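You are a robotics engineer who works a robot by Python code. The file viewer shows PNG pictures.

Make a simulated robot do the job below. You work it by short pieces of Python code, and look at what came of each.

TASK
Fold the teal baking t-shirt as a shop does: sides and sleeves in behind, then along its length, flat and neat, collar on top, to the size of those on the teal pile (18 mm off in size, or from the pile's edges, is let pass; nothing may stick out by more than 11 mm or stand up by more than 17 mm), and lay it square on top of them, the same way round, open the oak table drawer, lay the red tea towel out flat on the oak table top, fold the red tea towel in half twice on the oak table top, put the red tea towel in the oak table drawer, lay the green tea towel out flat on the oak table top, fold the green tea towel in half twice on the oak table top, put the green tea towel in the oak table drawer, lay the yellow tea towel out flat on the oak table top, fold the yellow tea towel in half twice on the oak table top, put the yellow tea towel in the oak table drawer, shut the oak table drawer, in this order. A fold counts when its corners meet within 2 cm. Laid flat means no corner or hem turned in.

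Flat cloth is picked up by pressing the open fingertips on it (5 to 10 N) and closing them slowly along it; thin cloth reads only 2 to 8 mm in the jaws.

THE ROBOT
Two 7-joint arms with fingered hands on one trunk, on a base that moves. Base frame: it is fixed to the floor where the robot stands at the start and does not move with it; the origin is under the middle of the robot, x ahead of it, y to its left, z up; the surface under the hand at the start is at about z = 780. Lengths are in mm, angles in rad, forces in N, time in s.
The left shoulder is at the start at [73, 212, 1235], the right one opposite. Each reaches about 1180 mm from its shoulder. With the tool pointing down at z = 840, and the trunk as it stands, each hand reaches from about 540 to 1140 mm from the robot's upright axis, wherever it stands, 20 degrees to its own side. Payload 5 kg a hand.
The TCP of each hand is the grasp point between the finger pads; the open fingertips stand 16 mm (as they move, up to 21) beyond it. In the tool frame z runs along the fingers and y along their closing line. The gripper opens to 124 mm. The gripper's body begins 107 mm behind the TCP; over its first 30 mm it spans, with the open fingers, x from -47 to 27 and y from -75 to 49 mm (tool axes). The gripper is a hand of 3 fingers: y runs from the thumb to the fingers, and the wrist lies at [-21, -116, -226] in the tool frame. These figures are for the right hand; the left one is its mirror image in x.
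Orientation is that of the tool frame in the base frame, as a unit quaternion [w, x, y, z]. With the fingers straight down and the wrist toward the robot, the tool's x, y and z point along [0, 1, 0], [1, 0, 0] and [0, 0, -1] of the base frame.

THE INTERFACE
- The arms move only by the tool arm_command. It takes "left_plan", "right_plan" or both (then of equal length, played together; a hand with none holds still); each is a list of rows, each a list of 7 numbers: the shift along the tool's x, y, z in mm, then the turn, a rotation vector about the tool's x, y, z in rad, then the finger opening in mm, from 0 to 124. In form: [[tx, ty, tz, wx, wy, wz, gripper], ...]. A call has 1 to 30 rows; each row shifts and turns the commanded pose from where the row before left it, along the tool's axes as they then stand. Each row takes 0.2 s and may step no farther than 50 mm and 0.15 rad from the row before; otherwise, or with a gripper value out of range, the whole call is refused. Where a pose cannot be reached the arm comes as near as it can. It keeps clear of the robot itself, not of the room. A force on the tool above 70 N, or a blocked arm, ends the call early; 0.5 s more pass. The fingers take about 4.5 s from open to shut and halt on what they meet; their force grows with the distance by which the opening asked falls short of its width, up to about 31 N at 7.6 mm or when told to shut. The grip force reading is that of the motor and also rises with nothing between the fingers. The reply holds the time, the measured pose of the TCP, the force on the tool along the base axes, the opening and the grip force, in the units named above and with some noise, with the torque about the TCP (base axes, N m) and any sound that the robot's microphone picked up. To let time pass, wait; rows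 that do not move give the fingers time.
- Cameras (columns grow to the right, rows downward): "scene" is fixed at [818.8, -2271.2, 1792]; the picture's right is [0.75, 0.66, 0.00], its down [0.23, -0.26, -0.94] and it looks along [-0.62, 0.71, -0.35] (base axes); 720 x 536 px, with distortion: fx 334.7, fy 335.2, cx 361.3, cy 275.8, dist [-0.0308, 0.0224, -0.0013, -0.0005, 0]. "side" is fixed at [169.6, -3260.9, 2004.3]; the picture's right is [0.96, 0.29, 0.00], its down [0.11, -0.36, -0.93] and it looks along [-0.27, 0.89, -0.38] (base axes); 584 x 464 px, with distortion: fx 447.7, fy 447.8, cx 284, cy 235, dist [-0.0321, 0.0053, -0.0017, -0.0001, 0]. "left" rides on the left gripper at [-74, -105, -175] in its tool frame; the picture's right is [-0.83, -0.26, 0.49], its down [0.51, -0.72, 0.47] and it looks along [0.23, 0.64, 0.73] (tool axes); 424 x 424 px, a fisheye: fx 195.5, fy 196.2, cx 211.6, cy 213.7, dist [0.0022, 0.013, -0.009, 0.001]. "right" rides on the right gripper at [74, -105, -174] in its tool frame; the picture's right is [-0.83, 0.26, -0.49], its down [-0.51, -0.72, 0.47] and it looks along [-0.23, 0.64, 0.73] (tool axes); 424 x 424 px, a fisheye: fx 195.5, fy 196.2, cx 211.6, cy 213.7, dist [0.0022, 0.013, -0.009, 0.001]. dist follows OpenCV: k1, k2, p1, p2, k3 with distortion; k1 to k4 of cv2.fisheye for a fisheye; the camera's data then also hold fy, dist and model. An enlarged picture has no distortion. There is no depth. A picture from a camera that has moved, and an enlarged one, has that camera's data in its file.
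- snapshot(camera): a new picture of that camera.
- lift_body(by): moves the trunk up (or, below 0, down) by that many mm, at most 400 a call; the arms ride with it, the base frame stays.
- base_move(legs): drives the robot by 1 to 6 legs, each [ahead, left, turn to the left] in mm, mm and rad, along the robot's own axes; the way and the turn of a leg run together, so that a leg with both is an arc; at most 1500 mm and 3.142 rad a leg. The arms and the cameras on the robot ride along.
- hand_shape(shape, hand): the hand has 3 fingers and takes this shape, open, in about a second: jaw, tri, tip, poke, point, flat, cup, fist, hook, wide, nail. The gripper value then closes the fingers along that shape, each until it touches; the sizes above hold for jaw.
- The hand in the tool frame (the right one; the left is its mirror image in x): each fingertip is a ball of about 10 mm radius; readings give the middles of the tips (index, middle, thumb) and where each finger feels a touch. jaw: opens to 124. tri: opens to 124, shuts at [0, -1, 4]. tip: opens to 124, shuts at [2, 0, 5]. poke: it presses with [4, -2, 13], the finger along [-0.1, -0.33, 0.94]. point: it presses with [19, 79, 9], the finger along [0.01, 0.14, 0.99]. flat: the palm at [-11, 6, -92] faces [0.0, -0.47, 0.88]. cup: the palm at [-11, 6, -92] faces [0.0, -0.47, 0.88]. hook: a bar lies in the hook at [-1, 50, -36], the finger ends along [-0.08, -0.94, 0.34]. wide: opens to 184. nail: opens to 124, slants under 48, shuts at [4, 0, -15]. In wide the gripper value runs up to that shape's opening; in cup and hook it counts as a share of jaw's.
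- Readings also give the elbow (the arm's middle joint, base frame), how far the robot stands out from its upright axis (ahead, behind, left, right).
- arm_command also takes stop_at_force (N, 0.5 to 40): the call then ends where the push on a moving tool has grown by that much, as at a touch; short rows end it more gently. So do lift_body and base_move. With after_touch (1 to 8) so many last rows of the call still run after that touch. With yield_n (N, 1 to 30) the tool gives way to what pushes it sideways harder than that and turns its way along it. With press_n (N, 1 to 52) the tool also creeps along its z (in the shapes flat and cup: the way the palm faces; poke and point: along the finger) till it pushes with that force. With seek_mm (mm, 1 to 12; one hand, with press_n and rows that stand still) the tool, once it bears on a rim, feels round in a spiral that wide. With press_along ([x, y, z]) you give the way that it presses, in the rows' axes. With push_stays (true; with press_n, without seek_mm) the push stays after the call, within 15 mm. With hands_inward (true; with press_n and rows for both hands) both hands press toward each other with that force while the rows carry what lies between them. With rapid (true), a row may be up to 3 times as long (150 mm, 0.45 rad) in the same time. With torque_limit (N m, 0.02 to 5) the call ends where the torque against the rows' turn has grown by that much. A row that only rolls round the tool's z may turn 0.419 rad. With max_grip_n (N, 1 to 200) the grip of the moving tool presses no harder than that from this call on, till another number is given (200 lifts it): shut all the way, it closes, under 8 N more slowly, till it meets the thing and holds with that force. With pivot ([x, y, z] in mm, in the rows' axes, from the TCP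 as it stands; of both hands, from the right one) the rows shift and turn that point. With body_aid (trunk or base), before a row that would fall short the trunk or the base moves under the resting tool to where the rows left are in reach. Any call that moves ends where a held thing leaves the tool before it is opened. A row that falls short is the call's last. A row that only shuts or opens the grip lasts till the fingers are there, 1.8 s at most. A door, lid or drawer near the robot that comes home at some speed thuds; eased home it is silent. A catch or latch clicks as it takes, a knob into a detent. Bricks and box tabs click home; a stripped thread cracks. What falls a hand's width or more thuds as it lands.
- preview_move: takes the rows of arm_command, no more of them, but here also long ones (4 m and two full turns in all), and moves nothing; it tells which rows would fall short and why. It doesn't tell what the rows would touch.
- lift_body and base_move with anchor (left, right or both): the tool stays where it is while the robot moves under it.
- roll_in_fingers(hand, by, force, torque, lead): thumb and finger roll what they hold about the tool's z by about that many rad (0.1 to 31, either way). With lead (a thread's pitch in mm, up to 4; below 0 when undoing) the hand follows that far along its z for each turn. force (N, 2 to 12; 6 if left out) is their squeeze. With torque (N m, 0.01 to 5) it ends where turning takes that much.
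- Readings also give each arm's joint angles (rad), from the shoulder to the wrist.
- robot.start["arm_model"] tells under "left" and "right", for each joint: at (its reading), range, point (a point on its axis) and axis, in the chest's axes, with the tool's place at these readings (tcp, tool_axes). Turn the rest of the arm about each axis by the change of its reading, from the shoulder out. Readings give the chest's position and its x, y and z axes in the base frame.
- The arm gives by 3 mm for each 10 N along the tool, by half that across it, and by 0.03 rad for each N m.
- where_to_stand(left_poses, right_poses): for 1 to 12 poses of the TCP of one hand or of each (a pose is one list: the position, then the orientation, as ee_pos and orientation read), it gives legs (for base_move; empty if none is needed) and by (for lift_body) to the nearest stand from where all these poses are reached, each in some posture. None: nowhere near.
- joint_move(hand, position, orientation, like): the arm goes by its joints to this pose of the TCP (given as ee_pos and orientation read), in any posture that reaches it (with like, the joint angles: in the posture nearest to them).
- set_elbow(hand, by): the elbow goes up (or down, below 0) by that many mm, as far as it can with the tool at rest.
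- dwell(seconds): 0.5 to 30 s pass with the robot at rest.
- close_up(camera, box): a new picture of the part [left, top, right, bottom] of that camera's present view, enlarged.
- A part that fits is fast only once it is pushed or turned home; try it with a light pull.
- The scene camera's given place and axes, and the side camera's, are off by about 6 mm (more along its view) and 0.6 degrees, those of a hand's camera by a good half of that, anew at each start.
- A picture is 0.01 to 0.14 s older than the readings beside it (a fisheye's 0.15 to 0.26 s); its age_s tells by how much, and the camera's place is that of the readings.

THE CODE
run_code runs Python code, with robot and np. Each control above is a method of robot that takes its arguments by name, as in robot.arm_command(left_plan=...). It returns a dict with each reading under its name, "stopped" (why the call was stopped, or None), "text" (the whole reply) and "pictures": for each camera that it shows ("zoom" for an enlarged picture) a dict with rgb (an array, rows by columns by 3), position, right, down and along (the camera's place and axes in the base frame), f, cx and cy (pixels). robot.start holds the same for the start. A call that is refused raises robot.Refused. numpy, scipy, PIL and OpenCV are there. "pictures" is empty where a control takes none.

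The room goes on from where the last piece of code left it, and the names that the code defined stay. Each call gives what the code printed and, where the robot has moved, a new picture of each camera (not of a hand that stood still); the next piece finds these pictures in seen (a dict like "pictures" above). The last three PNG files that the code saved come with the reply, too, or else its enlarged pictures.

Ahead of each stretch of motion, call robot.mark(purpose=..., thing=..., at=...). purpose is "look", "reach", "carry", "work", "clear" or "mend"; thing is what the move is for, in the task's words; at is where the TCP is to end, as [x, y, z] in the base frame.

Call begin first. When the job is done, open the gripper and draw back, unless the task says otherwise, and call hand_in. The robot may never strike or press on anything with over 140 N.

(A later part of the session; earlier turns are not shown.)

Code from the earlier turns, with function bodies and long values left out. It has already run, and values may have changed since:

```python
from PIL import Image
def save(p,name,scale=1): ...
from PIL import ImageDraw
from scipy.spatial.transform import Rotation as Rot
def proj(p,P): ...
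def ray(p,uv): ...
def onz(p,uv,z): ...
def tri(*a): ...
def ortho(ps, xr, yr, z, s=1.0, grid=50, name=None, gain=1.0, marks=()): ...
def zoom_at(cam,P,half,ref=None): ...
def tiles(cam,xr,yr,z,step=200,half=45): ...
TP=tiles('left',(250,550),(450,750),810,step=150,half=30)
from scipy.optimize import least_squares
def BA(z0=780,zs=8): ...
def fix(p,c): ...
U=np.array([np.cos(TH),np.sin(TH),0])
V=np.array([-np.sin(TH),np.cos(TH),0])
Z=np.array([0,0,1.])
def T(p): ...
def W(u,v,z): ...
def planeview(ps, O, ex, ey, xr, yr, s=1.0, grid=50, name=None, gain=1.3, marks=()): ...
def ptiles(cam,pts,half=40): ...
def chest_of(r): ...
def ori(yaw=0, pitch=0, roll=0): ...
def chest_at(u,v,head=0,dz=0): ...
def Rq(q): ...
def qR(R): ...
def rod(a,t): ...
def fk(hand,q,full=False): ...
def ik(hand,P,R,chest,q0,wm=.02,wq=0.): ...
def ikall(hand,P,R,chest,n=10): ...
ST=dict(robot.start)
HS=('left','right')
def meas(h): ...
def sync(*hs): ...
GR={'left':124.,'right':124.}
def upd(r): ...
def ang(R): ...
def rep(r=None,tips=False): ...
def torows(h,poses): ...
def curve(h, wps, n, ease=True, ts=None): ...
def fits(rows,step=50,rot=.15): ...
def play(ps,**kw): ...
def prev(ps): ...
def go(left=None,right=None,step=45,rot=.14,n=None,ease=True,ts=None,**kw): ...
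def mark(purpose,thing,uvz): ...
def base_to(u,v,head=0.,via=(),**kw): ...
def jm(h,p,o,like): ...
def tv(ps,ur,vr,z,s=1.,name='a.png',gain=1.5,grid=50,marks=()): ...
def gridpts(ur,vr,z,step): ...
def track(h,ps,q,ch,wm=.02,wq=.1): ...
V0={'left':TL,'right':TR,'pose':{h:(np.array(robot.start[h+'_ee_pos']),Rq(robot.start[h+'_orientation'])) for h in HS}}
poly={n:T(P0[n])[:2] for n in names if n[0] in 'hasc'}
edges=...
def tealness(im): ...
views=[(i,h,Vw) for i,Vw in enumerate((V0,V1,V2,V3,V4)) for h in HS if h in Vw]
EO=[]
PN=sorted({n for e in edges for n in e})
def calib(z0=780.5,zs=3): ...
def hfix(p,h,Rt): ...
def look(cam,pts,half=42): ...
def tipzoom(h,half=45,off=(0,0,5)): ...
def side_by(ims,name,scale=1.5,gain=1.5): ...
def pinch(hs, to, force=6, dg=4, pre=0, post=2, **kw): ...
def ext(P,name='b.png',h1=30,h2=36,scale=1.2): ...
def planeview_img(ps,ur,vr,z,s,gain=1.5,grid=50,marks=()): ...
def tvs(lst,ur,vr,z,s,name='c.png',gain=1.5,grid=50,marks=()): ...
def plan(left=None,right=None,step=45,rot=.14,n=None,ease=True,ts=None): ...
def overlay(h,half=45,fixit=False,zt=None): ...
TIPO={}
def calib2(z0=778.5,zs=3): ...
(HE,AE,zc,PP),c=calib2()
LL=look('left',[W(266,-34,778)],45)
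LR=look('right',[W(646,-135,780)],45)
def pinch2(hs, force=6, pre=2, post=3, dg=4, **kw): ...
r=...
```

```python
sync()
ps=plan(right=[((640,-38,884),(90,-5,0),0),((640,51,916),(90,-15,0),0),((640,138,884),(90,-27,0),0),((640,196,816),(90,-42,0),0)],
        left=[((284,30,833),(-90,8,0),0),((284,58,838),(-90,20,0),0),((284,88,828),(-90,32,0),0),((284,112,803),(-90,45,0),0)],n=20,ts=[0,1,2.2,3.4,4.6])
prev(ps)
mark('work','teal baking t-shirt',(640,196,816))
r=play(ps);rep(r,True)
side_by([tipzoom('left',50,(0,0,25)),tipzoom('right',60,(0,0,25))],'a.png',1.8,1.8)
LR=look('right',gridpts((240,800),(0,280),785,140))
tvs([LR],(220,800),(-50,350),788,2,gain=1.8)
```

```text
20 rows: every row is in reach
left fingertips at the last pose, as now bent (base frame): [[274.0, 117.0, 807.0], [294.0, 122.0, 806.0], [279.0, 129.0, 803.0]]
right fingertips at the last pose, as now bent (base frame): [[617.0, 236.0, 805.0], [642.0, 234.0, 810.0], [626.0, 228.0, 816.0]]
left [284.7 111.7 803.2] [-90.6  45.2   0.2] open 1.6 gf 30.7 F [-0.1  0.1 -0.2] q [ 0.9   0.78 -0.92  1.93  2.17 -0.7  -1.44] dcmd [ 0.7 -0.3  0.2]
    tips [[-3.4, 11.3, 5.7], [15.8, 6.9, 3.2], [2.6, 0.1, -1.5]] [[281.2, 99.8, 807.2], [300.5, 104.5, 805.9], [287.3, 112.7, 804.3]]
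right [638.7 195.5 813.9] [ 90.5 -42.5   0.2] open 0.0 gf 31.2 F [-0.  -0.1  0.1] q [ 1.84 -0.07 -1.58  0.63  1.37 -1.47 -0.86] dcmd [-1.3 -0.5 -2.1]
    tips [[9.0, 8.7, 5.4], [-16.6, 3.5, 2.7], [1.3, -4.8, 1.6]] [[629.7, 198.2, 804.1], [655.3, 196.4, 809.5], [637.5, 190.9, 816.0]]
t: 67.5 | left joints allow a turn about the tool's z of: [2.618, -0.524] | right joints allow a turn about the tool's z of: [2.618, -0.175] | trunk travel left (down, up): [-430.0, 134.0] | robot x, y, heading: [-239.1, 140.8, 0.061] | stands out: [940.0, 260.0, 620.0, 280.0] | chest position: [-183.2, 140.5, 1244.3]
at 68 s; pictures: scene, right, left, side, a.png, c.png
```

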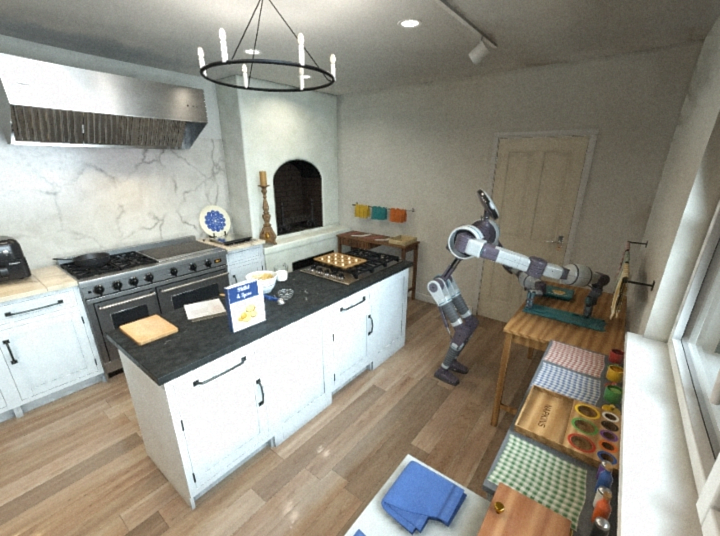

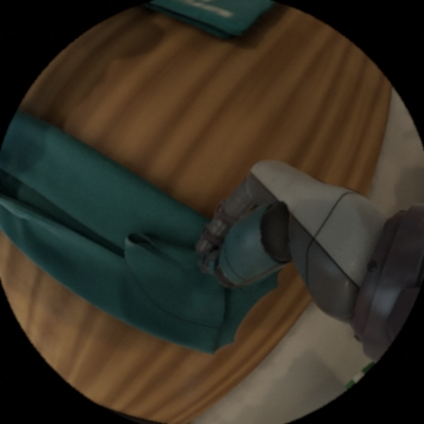

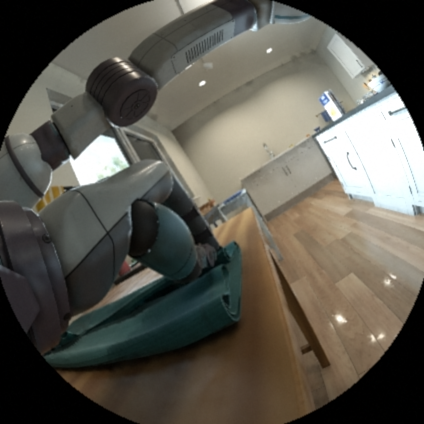

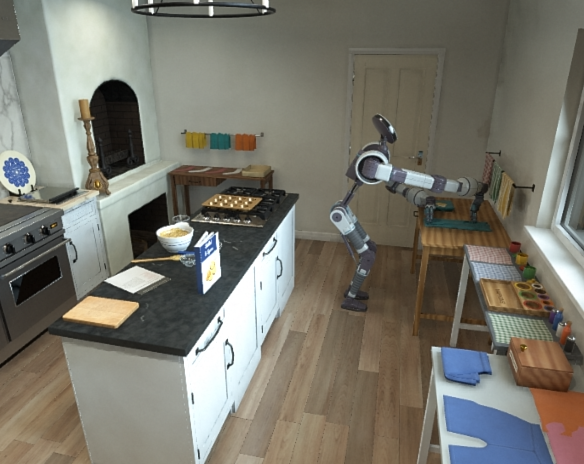

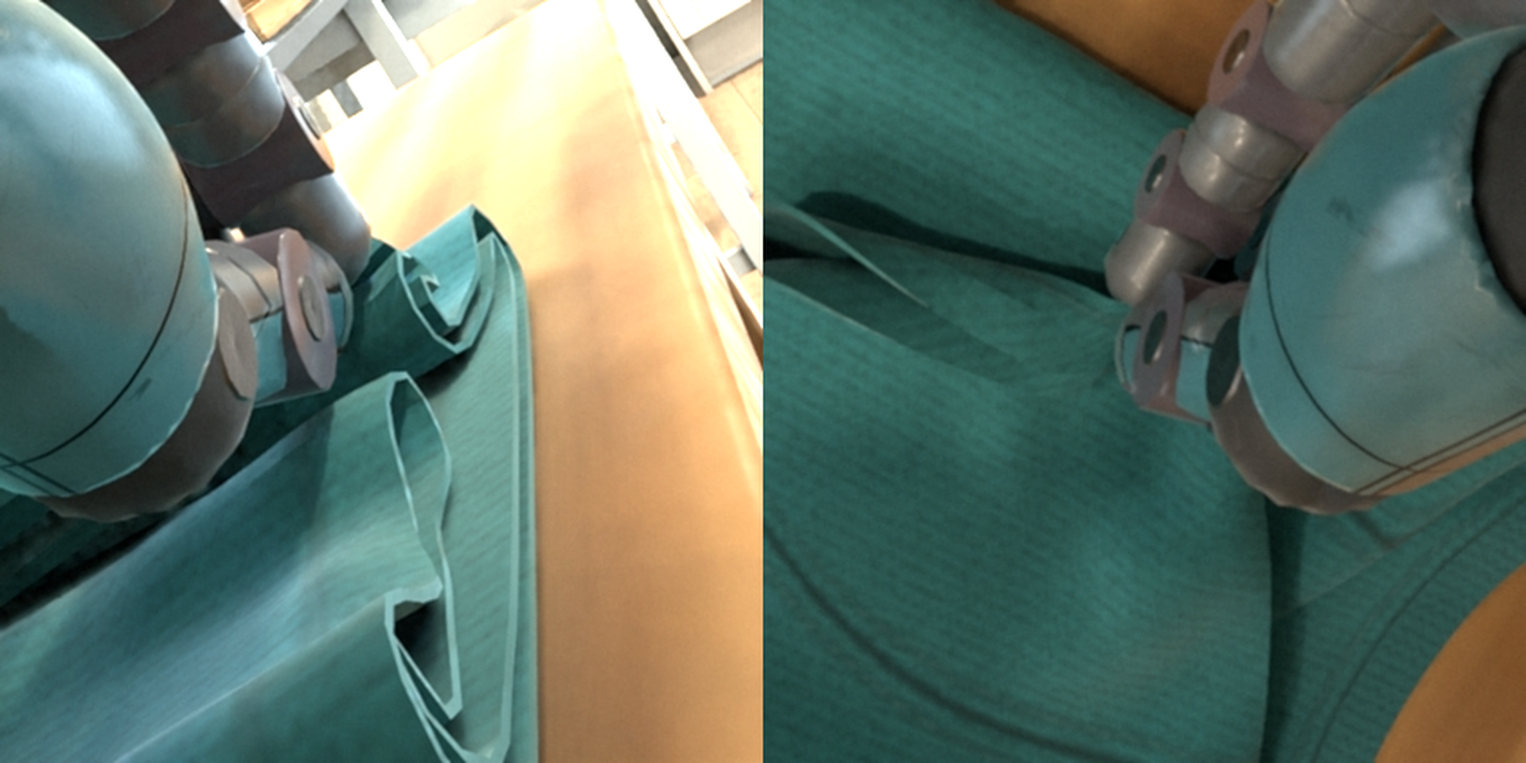

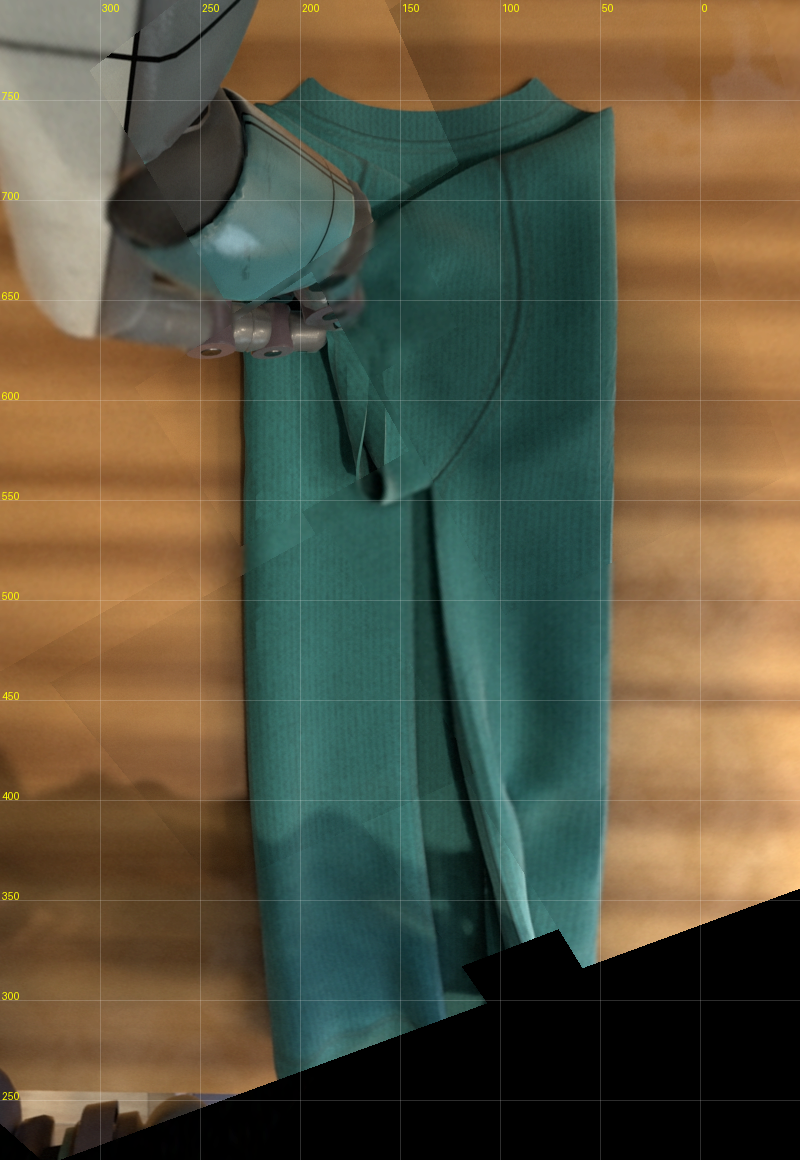

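```python
a,b=ext((480,150,790),h1=45,h2=40)
tvs([[a],[b]],(220,800),(-50,350),783,1.8,gain=1.5)
LL=look('left',[W(266,v,785) for v in(50,110,170,230)],35)
planeview(LL,U*264,Z,V,(760,830),(20,270),s=5,grid=10,name='a.png',gain=1.8);
```

```text
at 68 s; pictures: b.png, c.png, a.png
```

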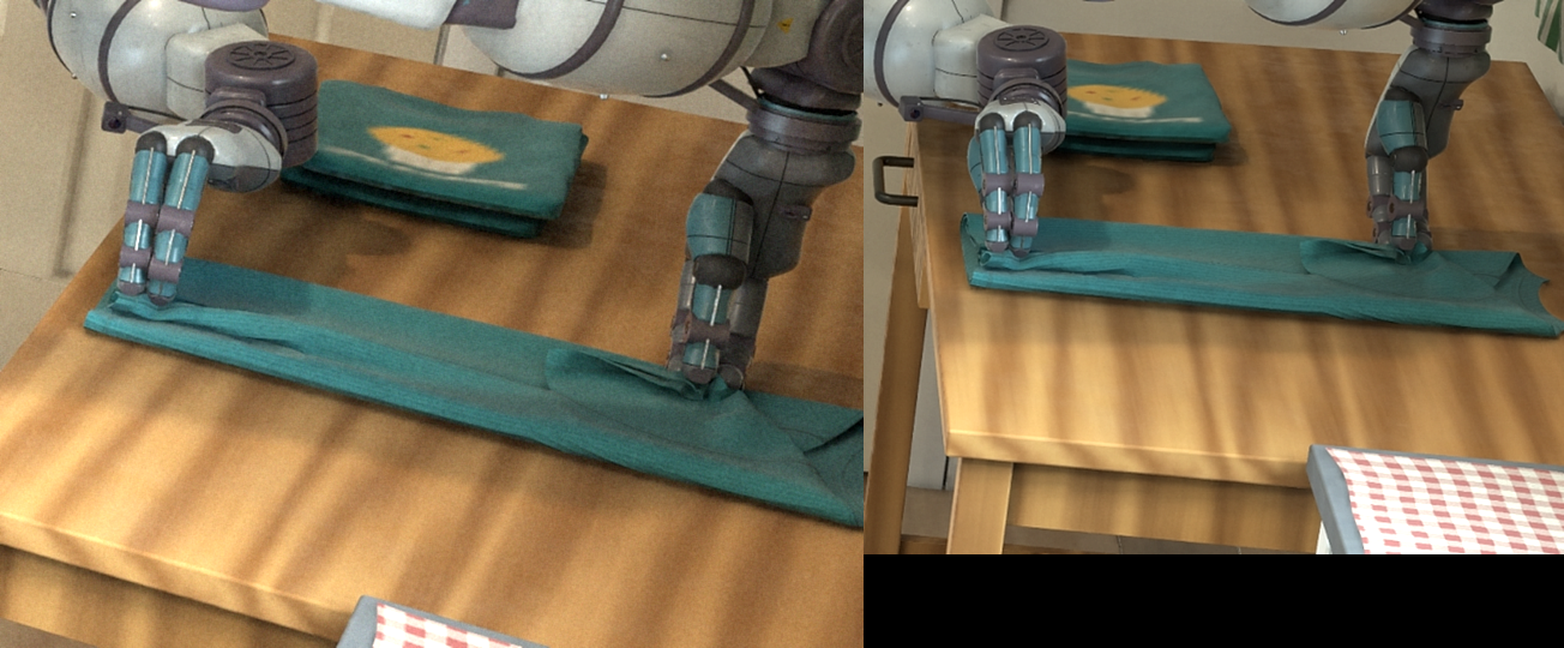

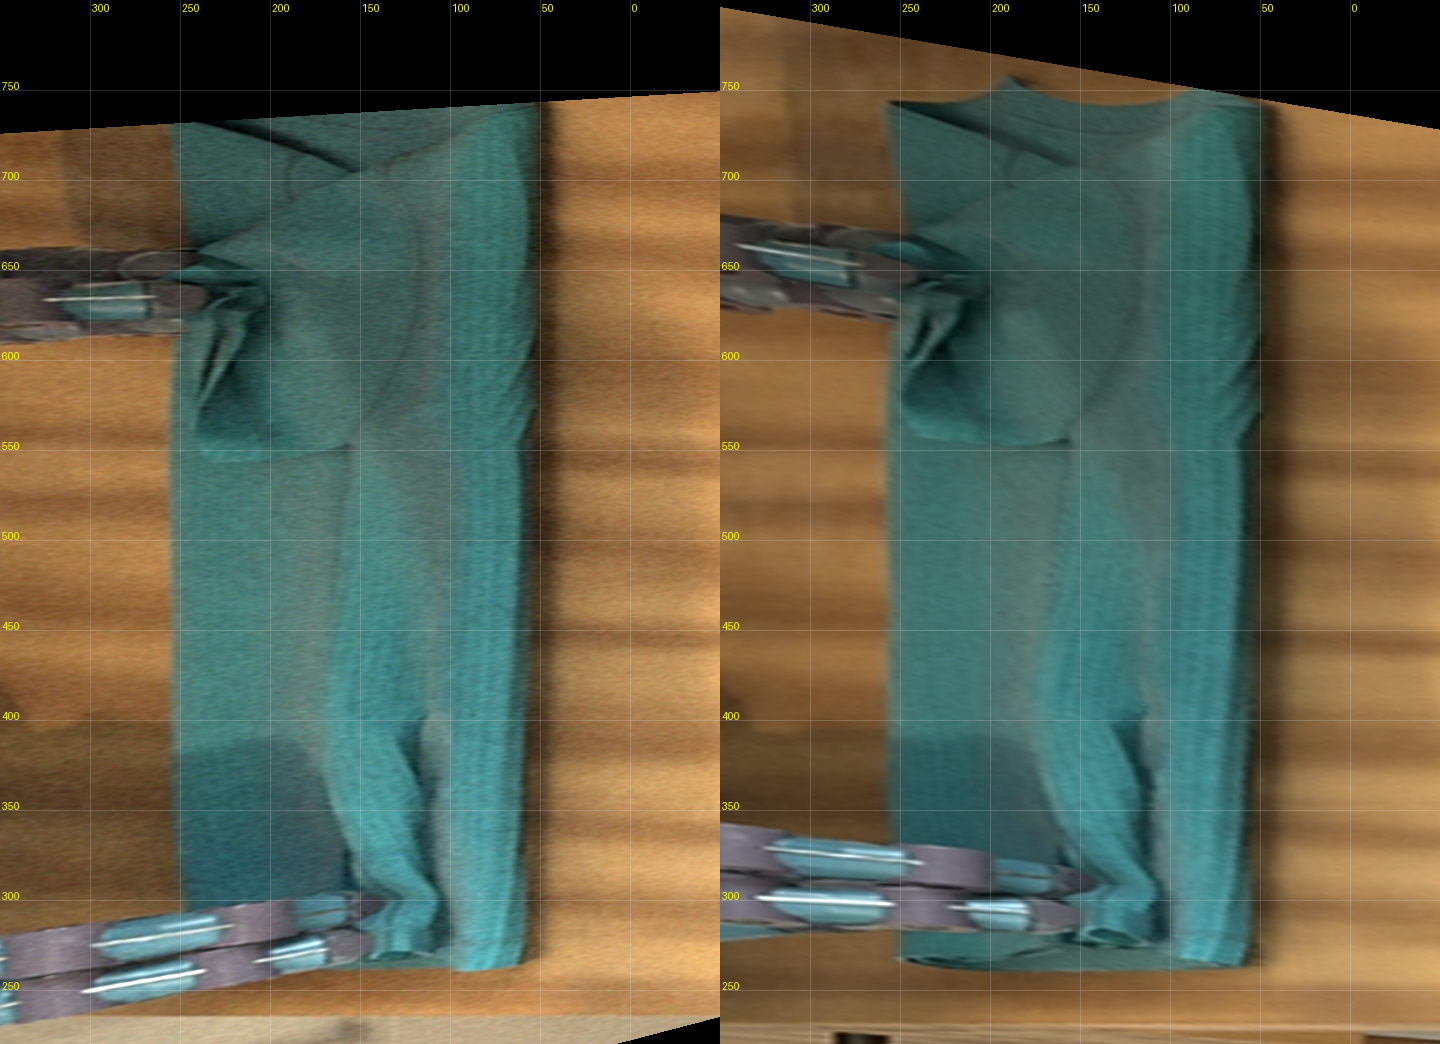

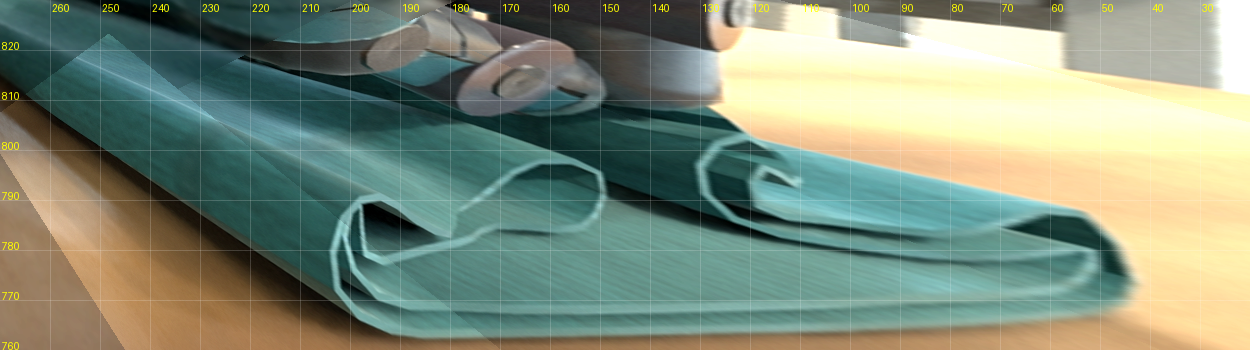

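```python
print(T(LL[0]['position']))
LL=look('left',[W(266,v,785) for v in(50,110,170,230)]+[W(330,240,780),W(400,240,780)],35)
tvs([LL],(220,450),(0,290),777,4,gain=1.8,grid=10)
ext((280,150,790),h1=16,h2=16);
```

```text
[211.01624314 314.24618111 850.90189922]
at 68 s; pictures: c.png, b.png
```

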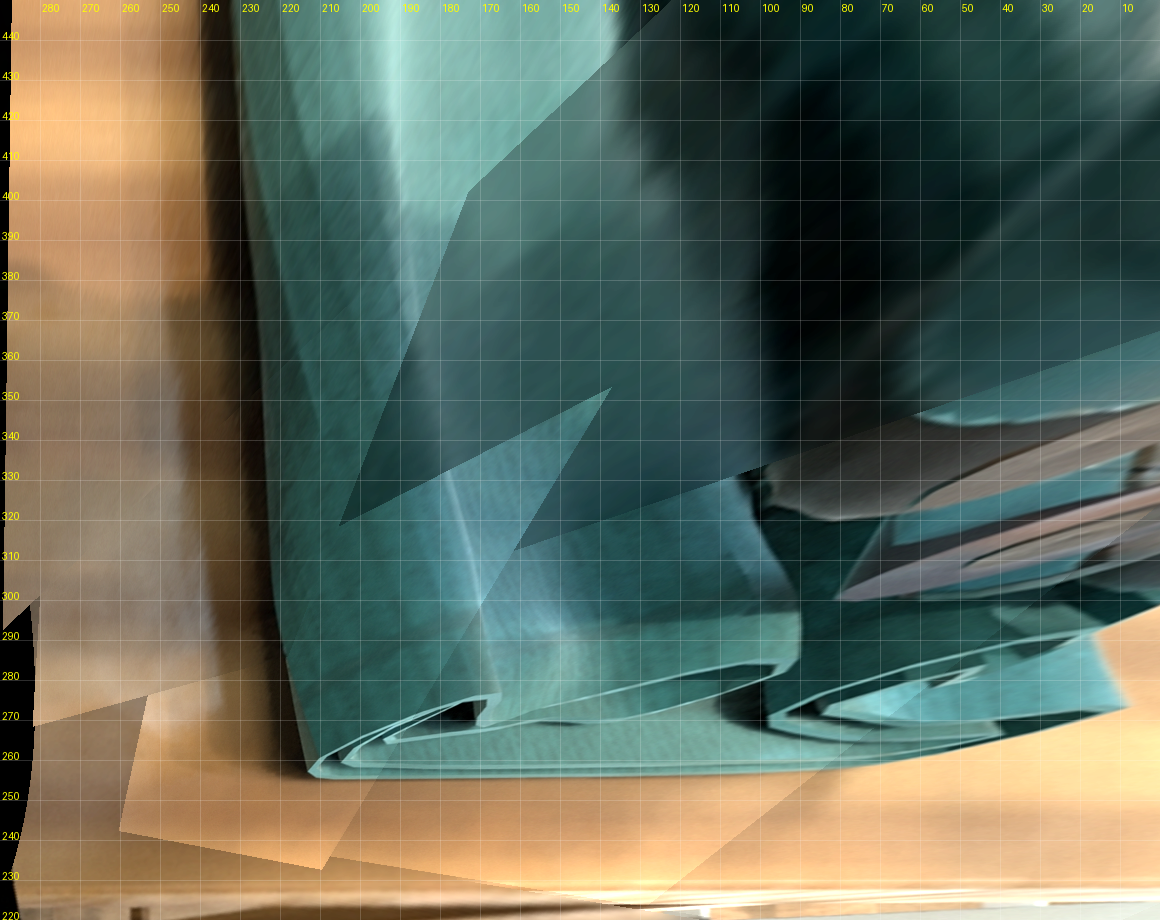

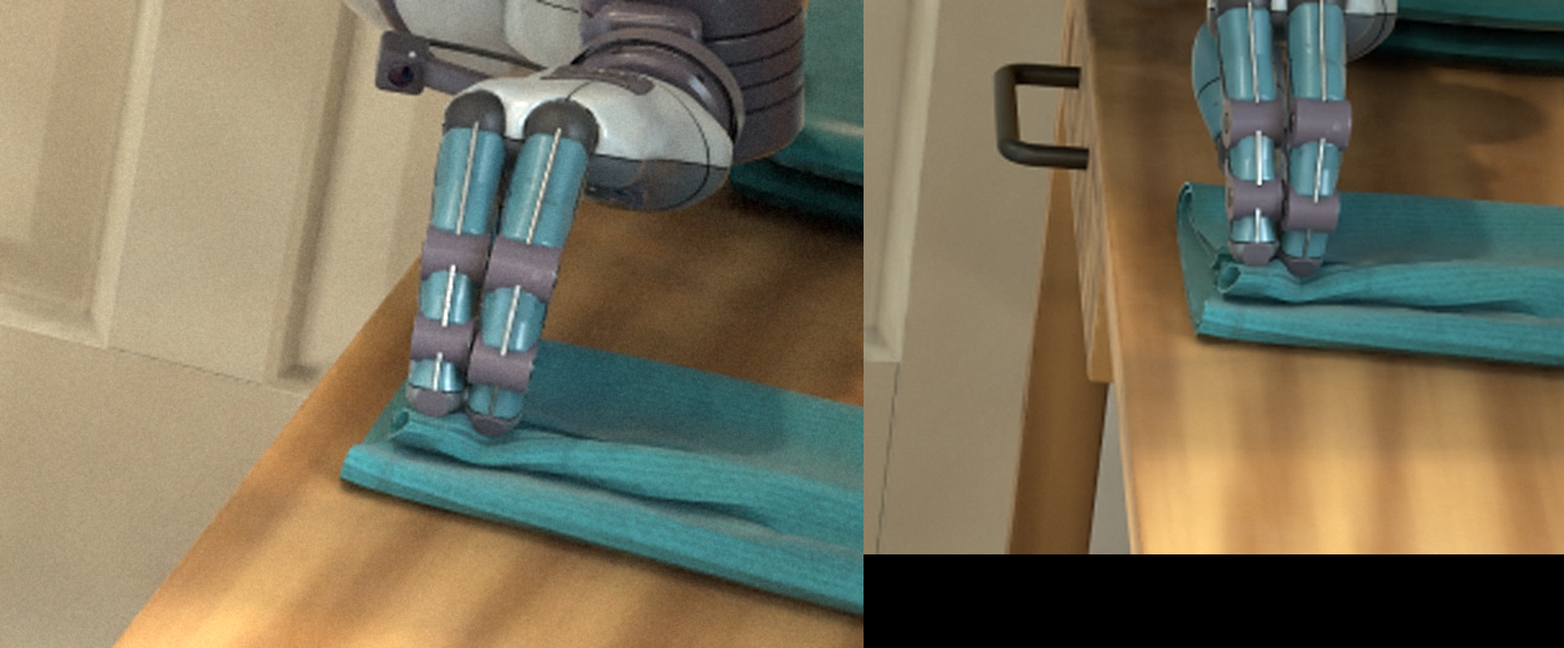

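```python
sync()
mark('work','teal baking t-shirt',(640,245,817))
r=go(left=[((284,110,812),(-90,30,0),22),((286,108,815),(-90,5,0),36),((288,116,811),(-90,-15,0),36),((290,140,810),None,36),((290,158,810),None,36)],
     right=[((639,194,821),(90,-28,0),22),((638,192,823),(90,-5,0),36),((636,198,818),(90,15,0),36),((636,225,817),None,36),((638,245,817),None,36)],n=18,ts=[0,3,7,11,14,17],ease=False);rep(r,True)
side_by([tipzoom('left',60,(0,0,25)),tipzoom('right',60,(0,0,25))],'a.png',1.8,1.8)
a,b=ext((500,150,790),h1=48,h2=42)
```

```text
left [289.7 158.6 809.5] [-90.2 -15.1  -0.4] open 34.9 gf 0.0 F [-0.3 -0.4 -0.3] q [ 1.56  0.69 -1.43  2.09  1.25 -1.23 -0.22] dcmd [-0.3  0.6 -0.5]
    tips [[-9.4, 27.4, 4.8], [15.9, 28.3, 4.9], [0.3, -27.8, 2.4]] [[280.2, 133.4, 797.8], [305.5, 132.6, 797.3], [290.0, 186.1, 814.4]]
right [638.7 245.5 818. ] [89.8 15.1 -0.1] open 33.3 gf 0.0 F [0.  0.  0.1] q [ 1.59  0.23 -1.12  0.91  1.85 -1.1  -1.22] dcmd [0.7 0.5 1. ]
    tips [[8.3, 26.1, 5.1], [-15.9, 27.3, 5.0], [0.7, -29.2, 3.5]] [[630.6, 272.0, 819.8], [654.8, 273.1, 820.3], [637.9, 218.2, 807.0]]
t: 72.0 | left joints allow a turn about the tool's z of: [3.142, -1.571] | right joints allow a turn about the tool's z of: [3.665, -0.524] | trunk travel left (down, up): [-430.0, 134.0] | robot x, y, heading: [-239.1, 140.9, 0.061] | stands out: [950.0, 260.0, 570.0, 390.0] | chest position: [-183.4, 140.4, 1244.6]
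at 72 s; pictures: scene, right, left, side, a.png, b.png
```

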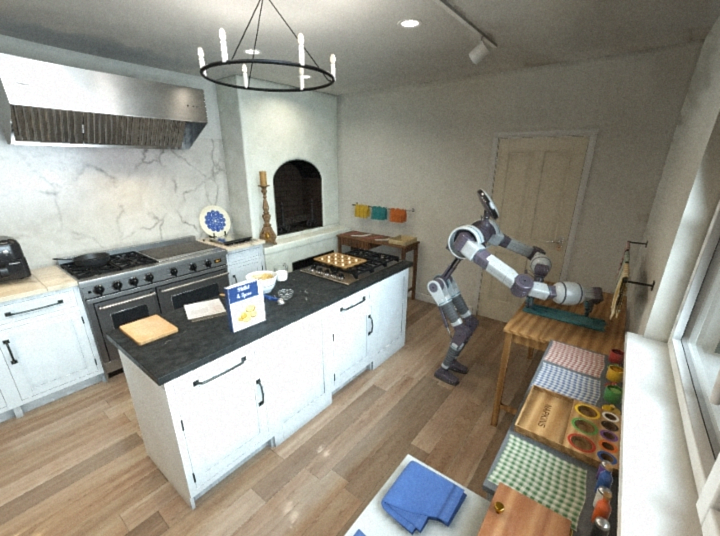

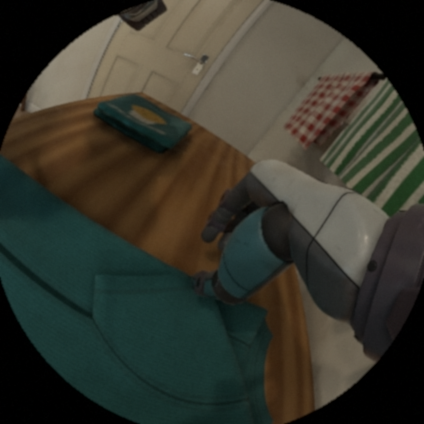

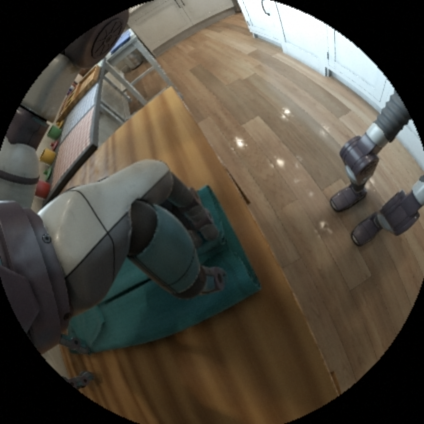

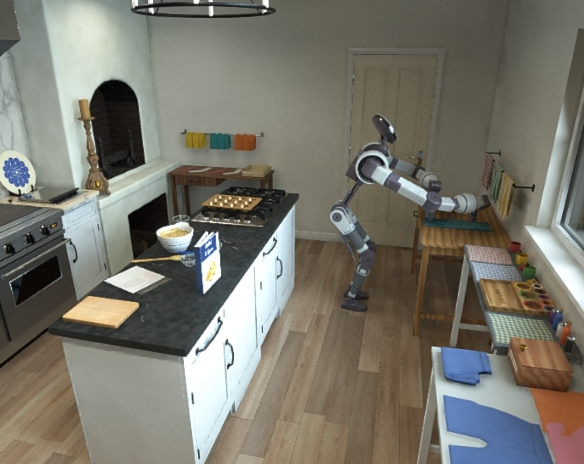

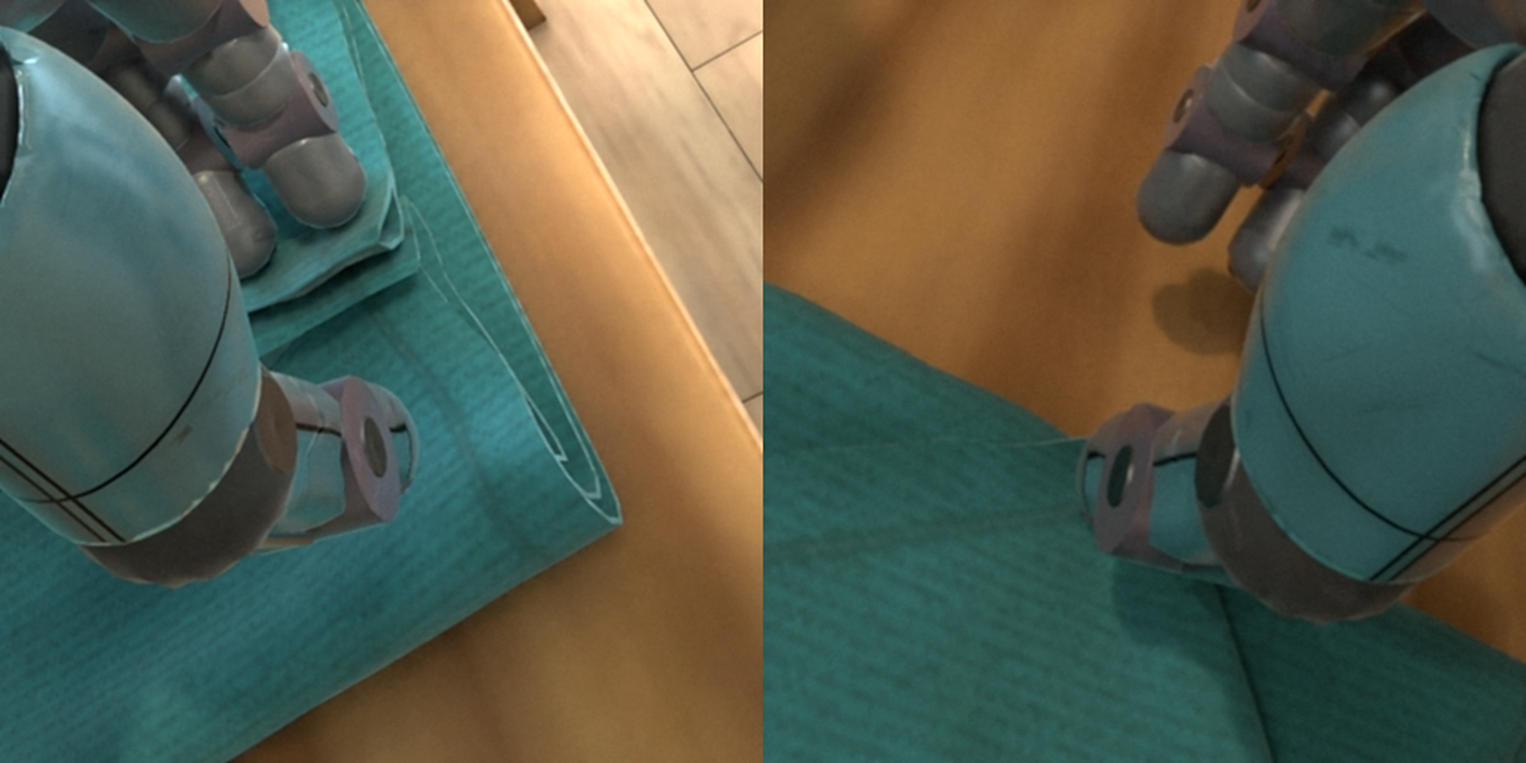

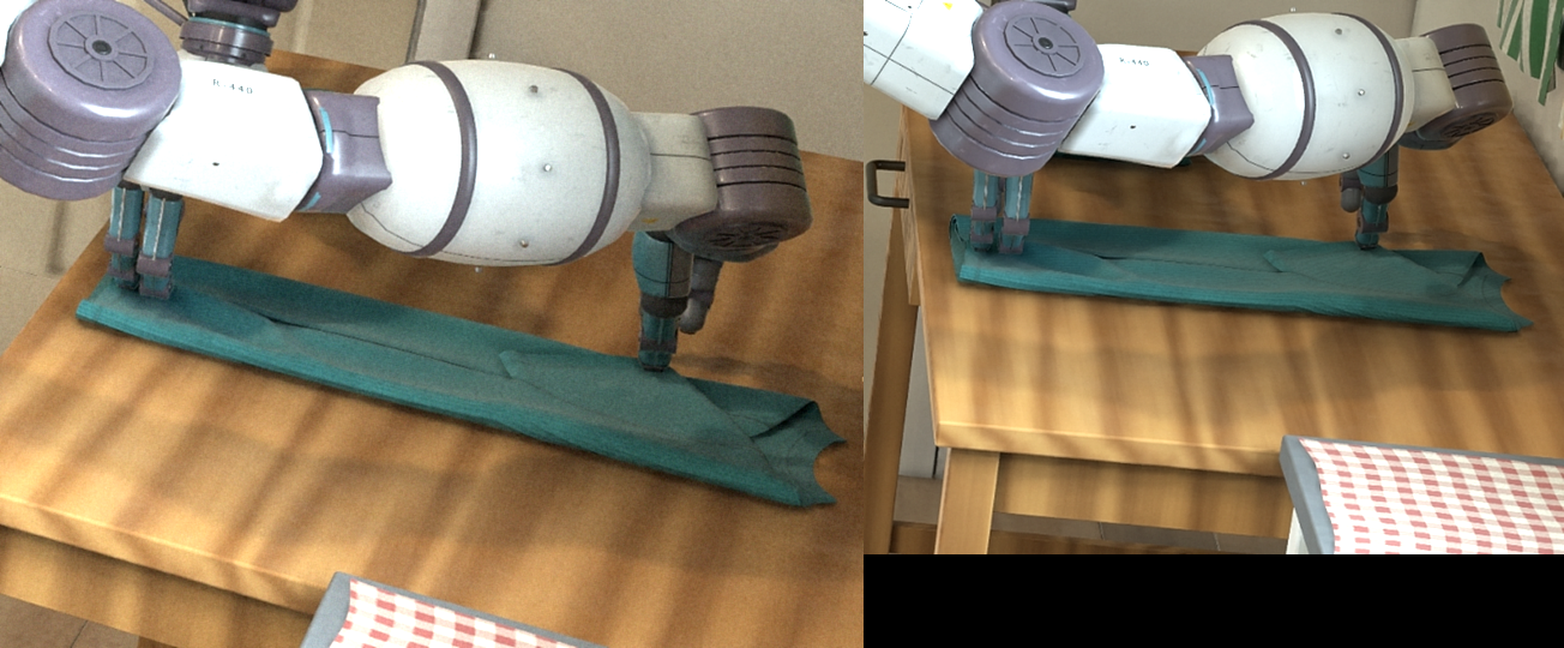

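```python
def vfix(vi):
    i,h,Vw=views[vi];Rt=Vw['pose'][h][1];out=[]
    for p in Vw[h]:
        q=dict(p);R=Rot.from_rotvec(Rt@HE[h][3:]+AE[vi,3:]);q['position']=np.asarray(p['position'])+Rt@HE[h][:3]+AE[vi,:3]
        for k in('right','down','along'): q[k]=R.apply(np.array(p[k]))
        out.append(q)
    return out
VF=[vfix(i) for i in range(len(views))]
for (i,h,_),v in zip(views,VF): print(i,h,T(v[0]['position']).round(0))
p0=[]
for p in TP:
    q=dict(p);Rt=V0['pose']['left'][1];R=Rot.from_rotvec(Rt@HE['left'][3:]+AE[0,3:]);q['position']=VF[0][0]['position']
    for k in('right','down','along'): q[k]=R.apply(np.array(p[k]))
    p0.append(q)
tvs([p0,VF[6]],(280,540),(430,720),808,3,'a.png',2.0,10)
tvs([VF[2],VF[3]],(280,540),(430,720),808,3,'b.png',2.2,10)
tvs([VF[7],VF[1]],(280,540),(430,720),808,3,'c.png',2.2,10)
```

```text
0 left [ 331.  436. 1572.]
0 right [ 413.   47. 1483.]
1 left [  74.  605. 1573.]
1 right [ 180.  221. 1489.]
2 left [ 562.  511. 1037.]
2 right [ 206.  207. 1023.]
3 left [ 194.  722. 1248.]
4 left [ 516.  538. 1148.]
at 72 s; pictures: a.png, b.png, c.png
```

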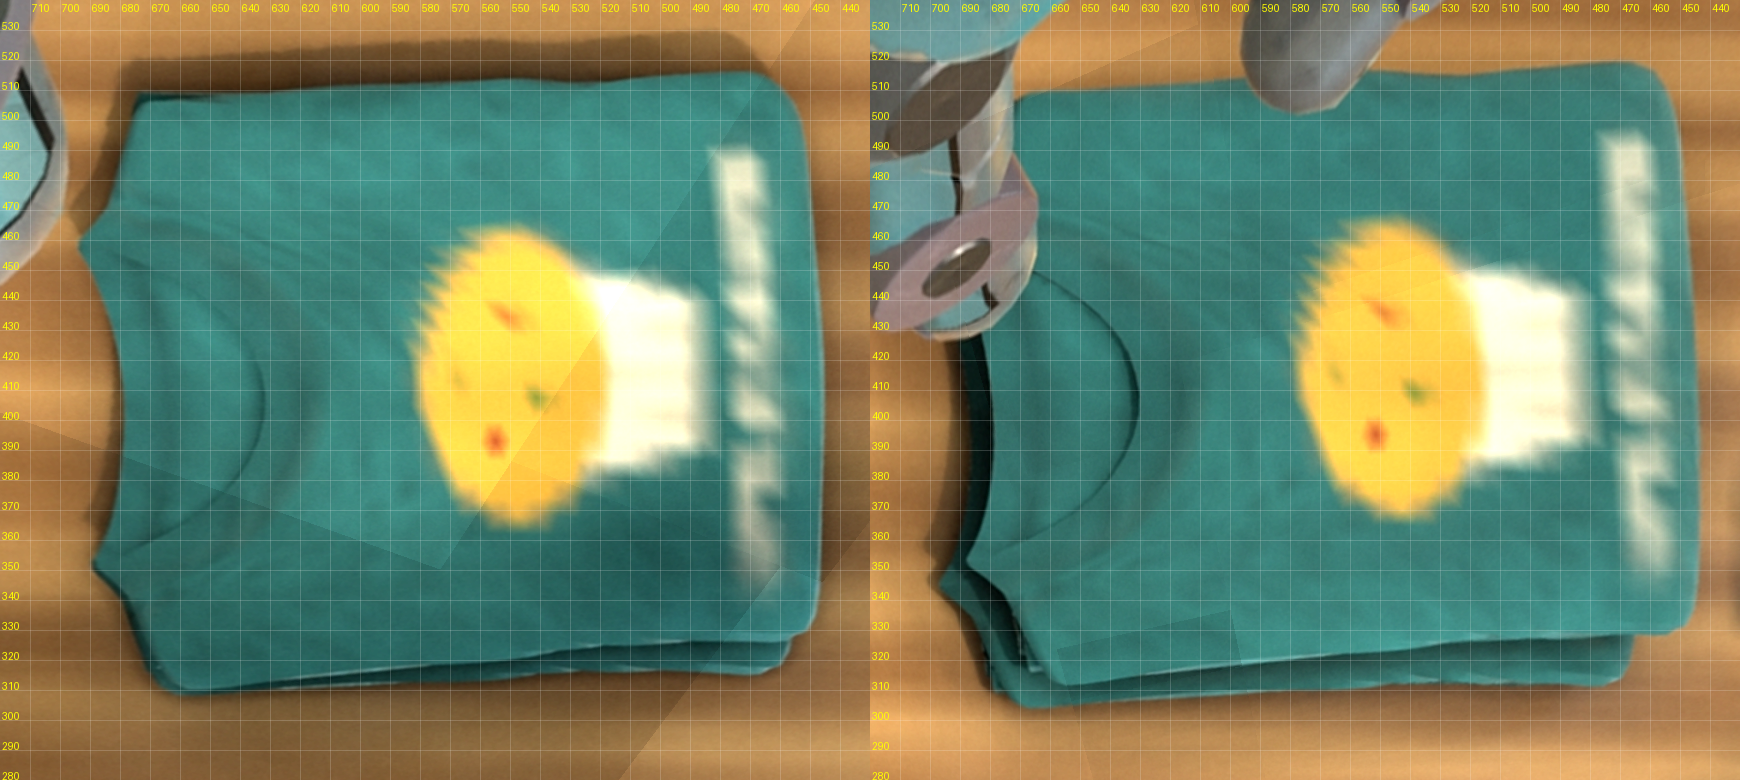

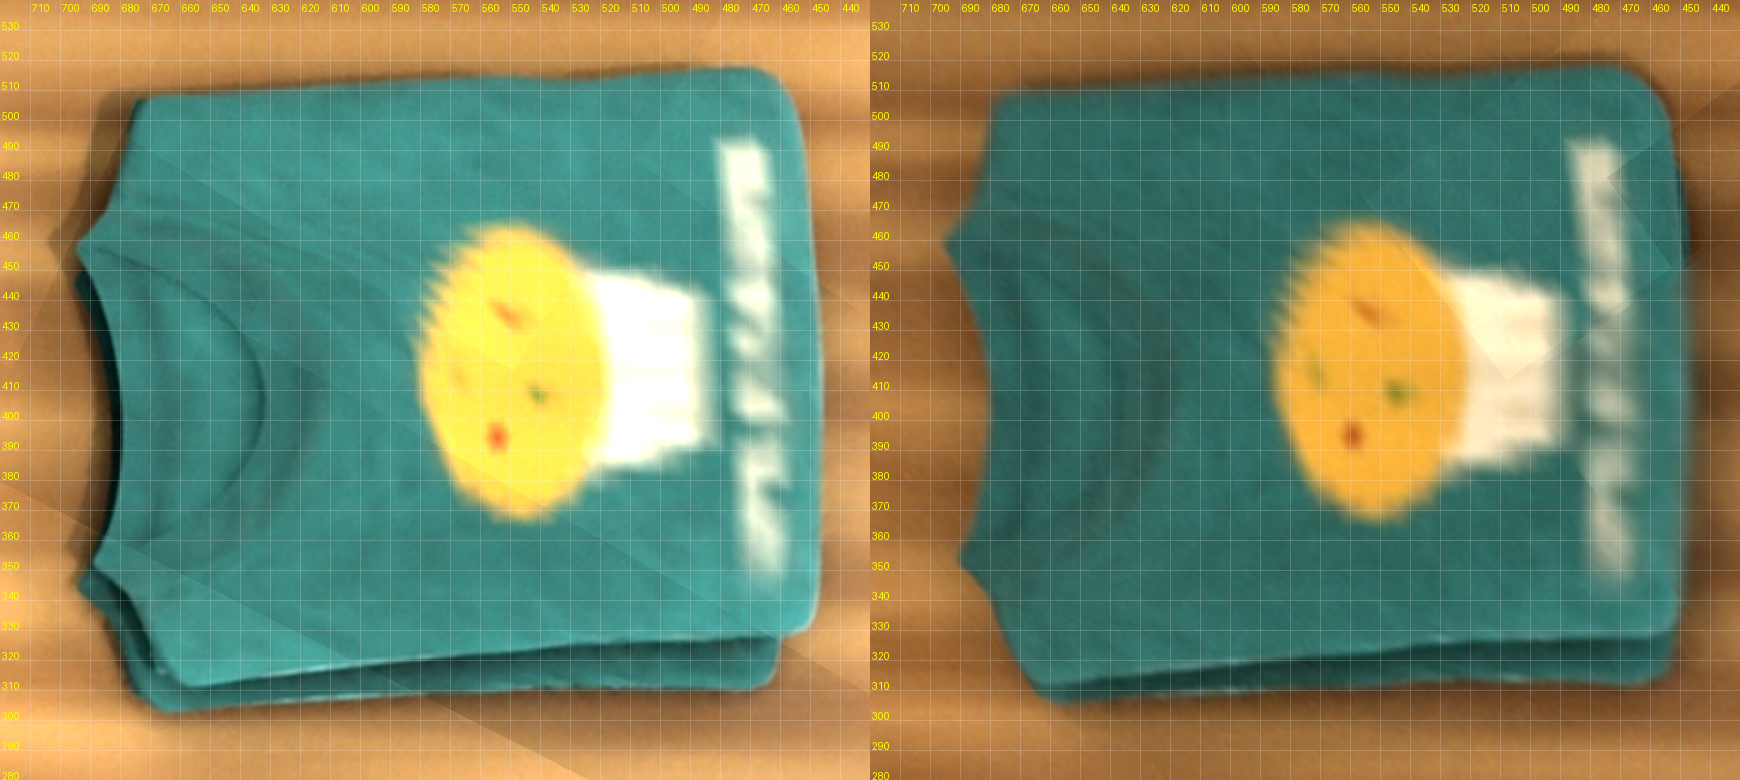

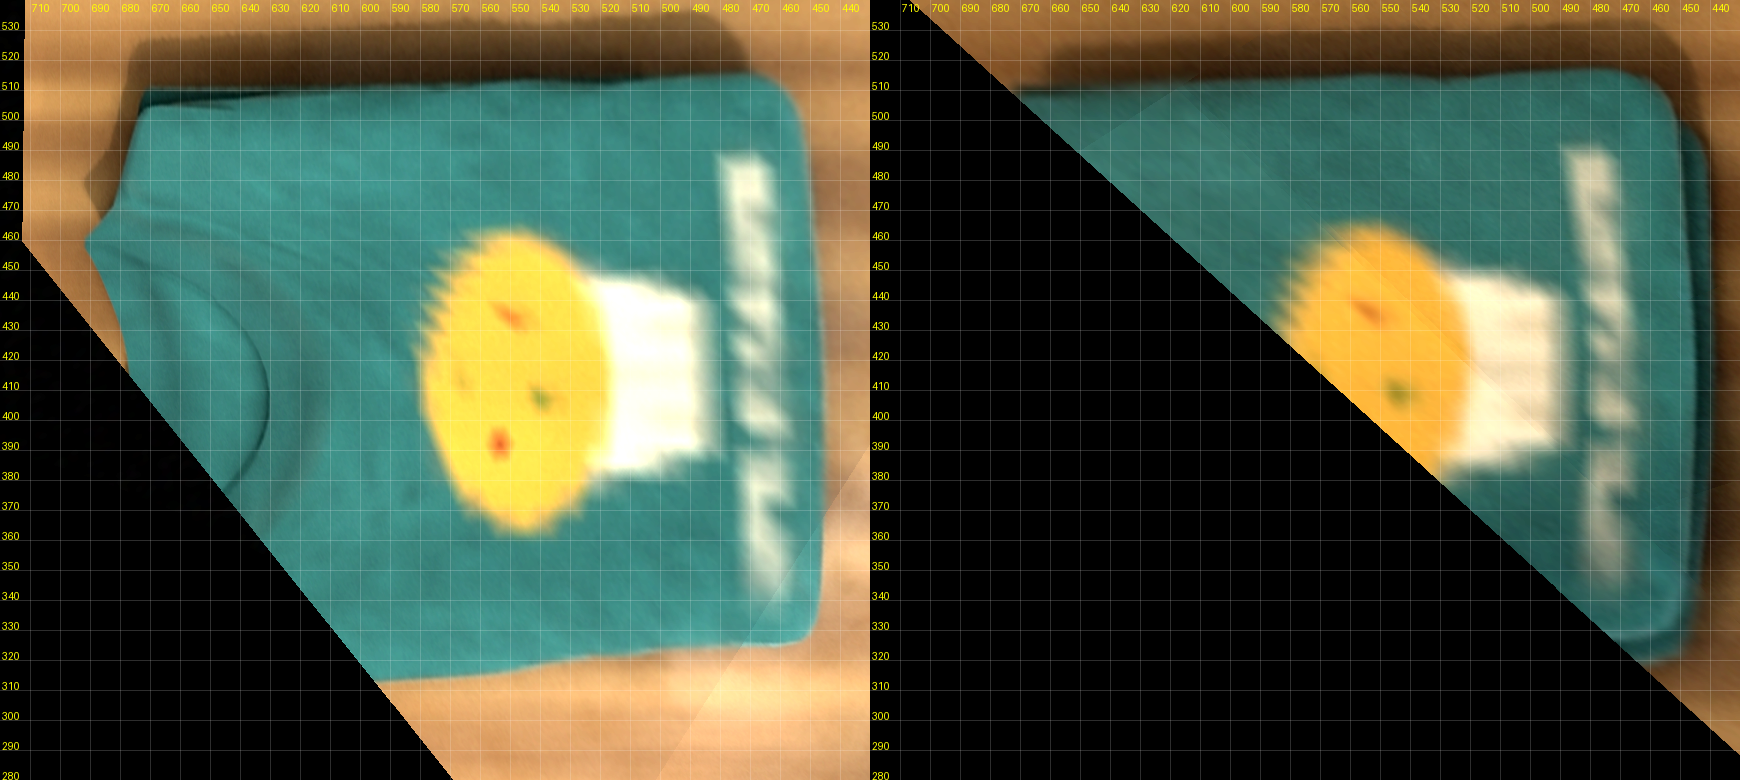

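```python
sync()
mark('reach','teal baking t-shirt',(335,146,805))
ps=plan(left=[((296,160,835),(-90,-10,0),60),((335,146,835),(-90,0,0),100),((335,146,812),None,100)],
        right=[((636,245,850),(85,10,0),36),((610,120,900),(45,0,0),36),((600,55,900),(20,0,0),36)],n=16,ts=[0,4,11,15])
prev(ps);r=play(ps)
r=go(left=[(None,None,None)],n=8,press_n=3);rep(r,True)
LR=look('right',gridpts((240,800),(0,280),785,140))
tvs([LR],(220,800),(-50,350),786,2,gain=1.8)
side_by([zoom_at('left',W(300,146,790),90)],'a.png',2,1.6)
a,b=ext((500,150,790),h1=48,h2=42)
```

```text
16 rows: every row is in reach
left fingertips at the last pose, as now bent (base frame): [[319.0, 138.0, 807.0], [344.0, 138.0, 807.0], [324.0, 193.0, 809.0]]
right fingertips at the last pose, as now bent (base frame): [[617.0, 109.0, 894.0], [627.0, 86.0, 894.0], [569.0, 79.0, 896.0]]
left [335.4 145.8 803.3] [-89.8  -0.1   0.1] open 99.4 gf 0.1 F [-0.4  0.   0.4] q [ 1.48  0.74 -1.34  1.99  1.39 -0.99 -0.45] dcmd [0. 0. 0.]
    tips [[-9.2, 58.8, 4.7], [15.9, 59.5, 5.0], [0.2, -60.3, 3.0]] [[326.4, 87.0, 798.5], [351.5, 86.4, 798.2], [335.4, 206.1, 800.4]]
right [600.3  54.5 899.5] [20.2  0.1  0.3] open 33.3 gf 0.1 F [ 0.2 -0.  -0.2] q [ 1.72  0.7  -1.34  1.68  0.93 -1.08  0.69] dcmd [ 0.3 -0.5 -0.5]
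    tips [[8.3, 26.1, 5.1], [-15.9, 27.3, 5.0], [0.7, -29.2, 3.5]] [[621.9, 71.3, 894.5], [631.4, 49.0, 894.4], [572.7, 45.1, 896.0]]
t: 77.6 | left_mean force: [-0.08, 0.1, 0.14] | right_mean force: [0.17, 0.02, -0.09] | left joints allow a turn about the tool's z of: [1.571, -1.92] | trunk travel left (down, up): [-430.0, 134.0] | robot x, y, heading: [-239.1, 140.8, 0.061] | stands out: [910.0, 260.0, 590.0, 580.0] | chest position: [-183.3, 140.3, 1245.4]
at 78 s; pictures: scene, right, left, side, c.png, a.png, b.png
```

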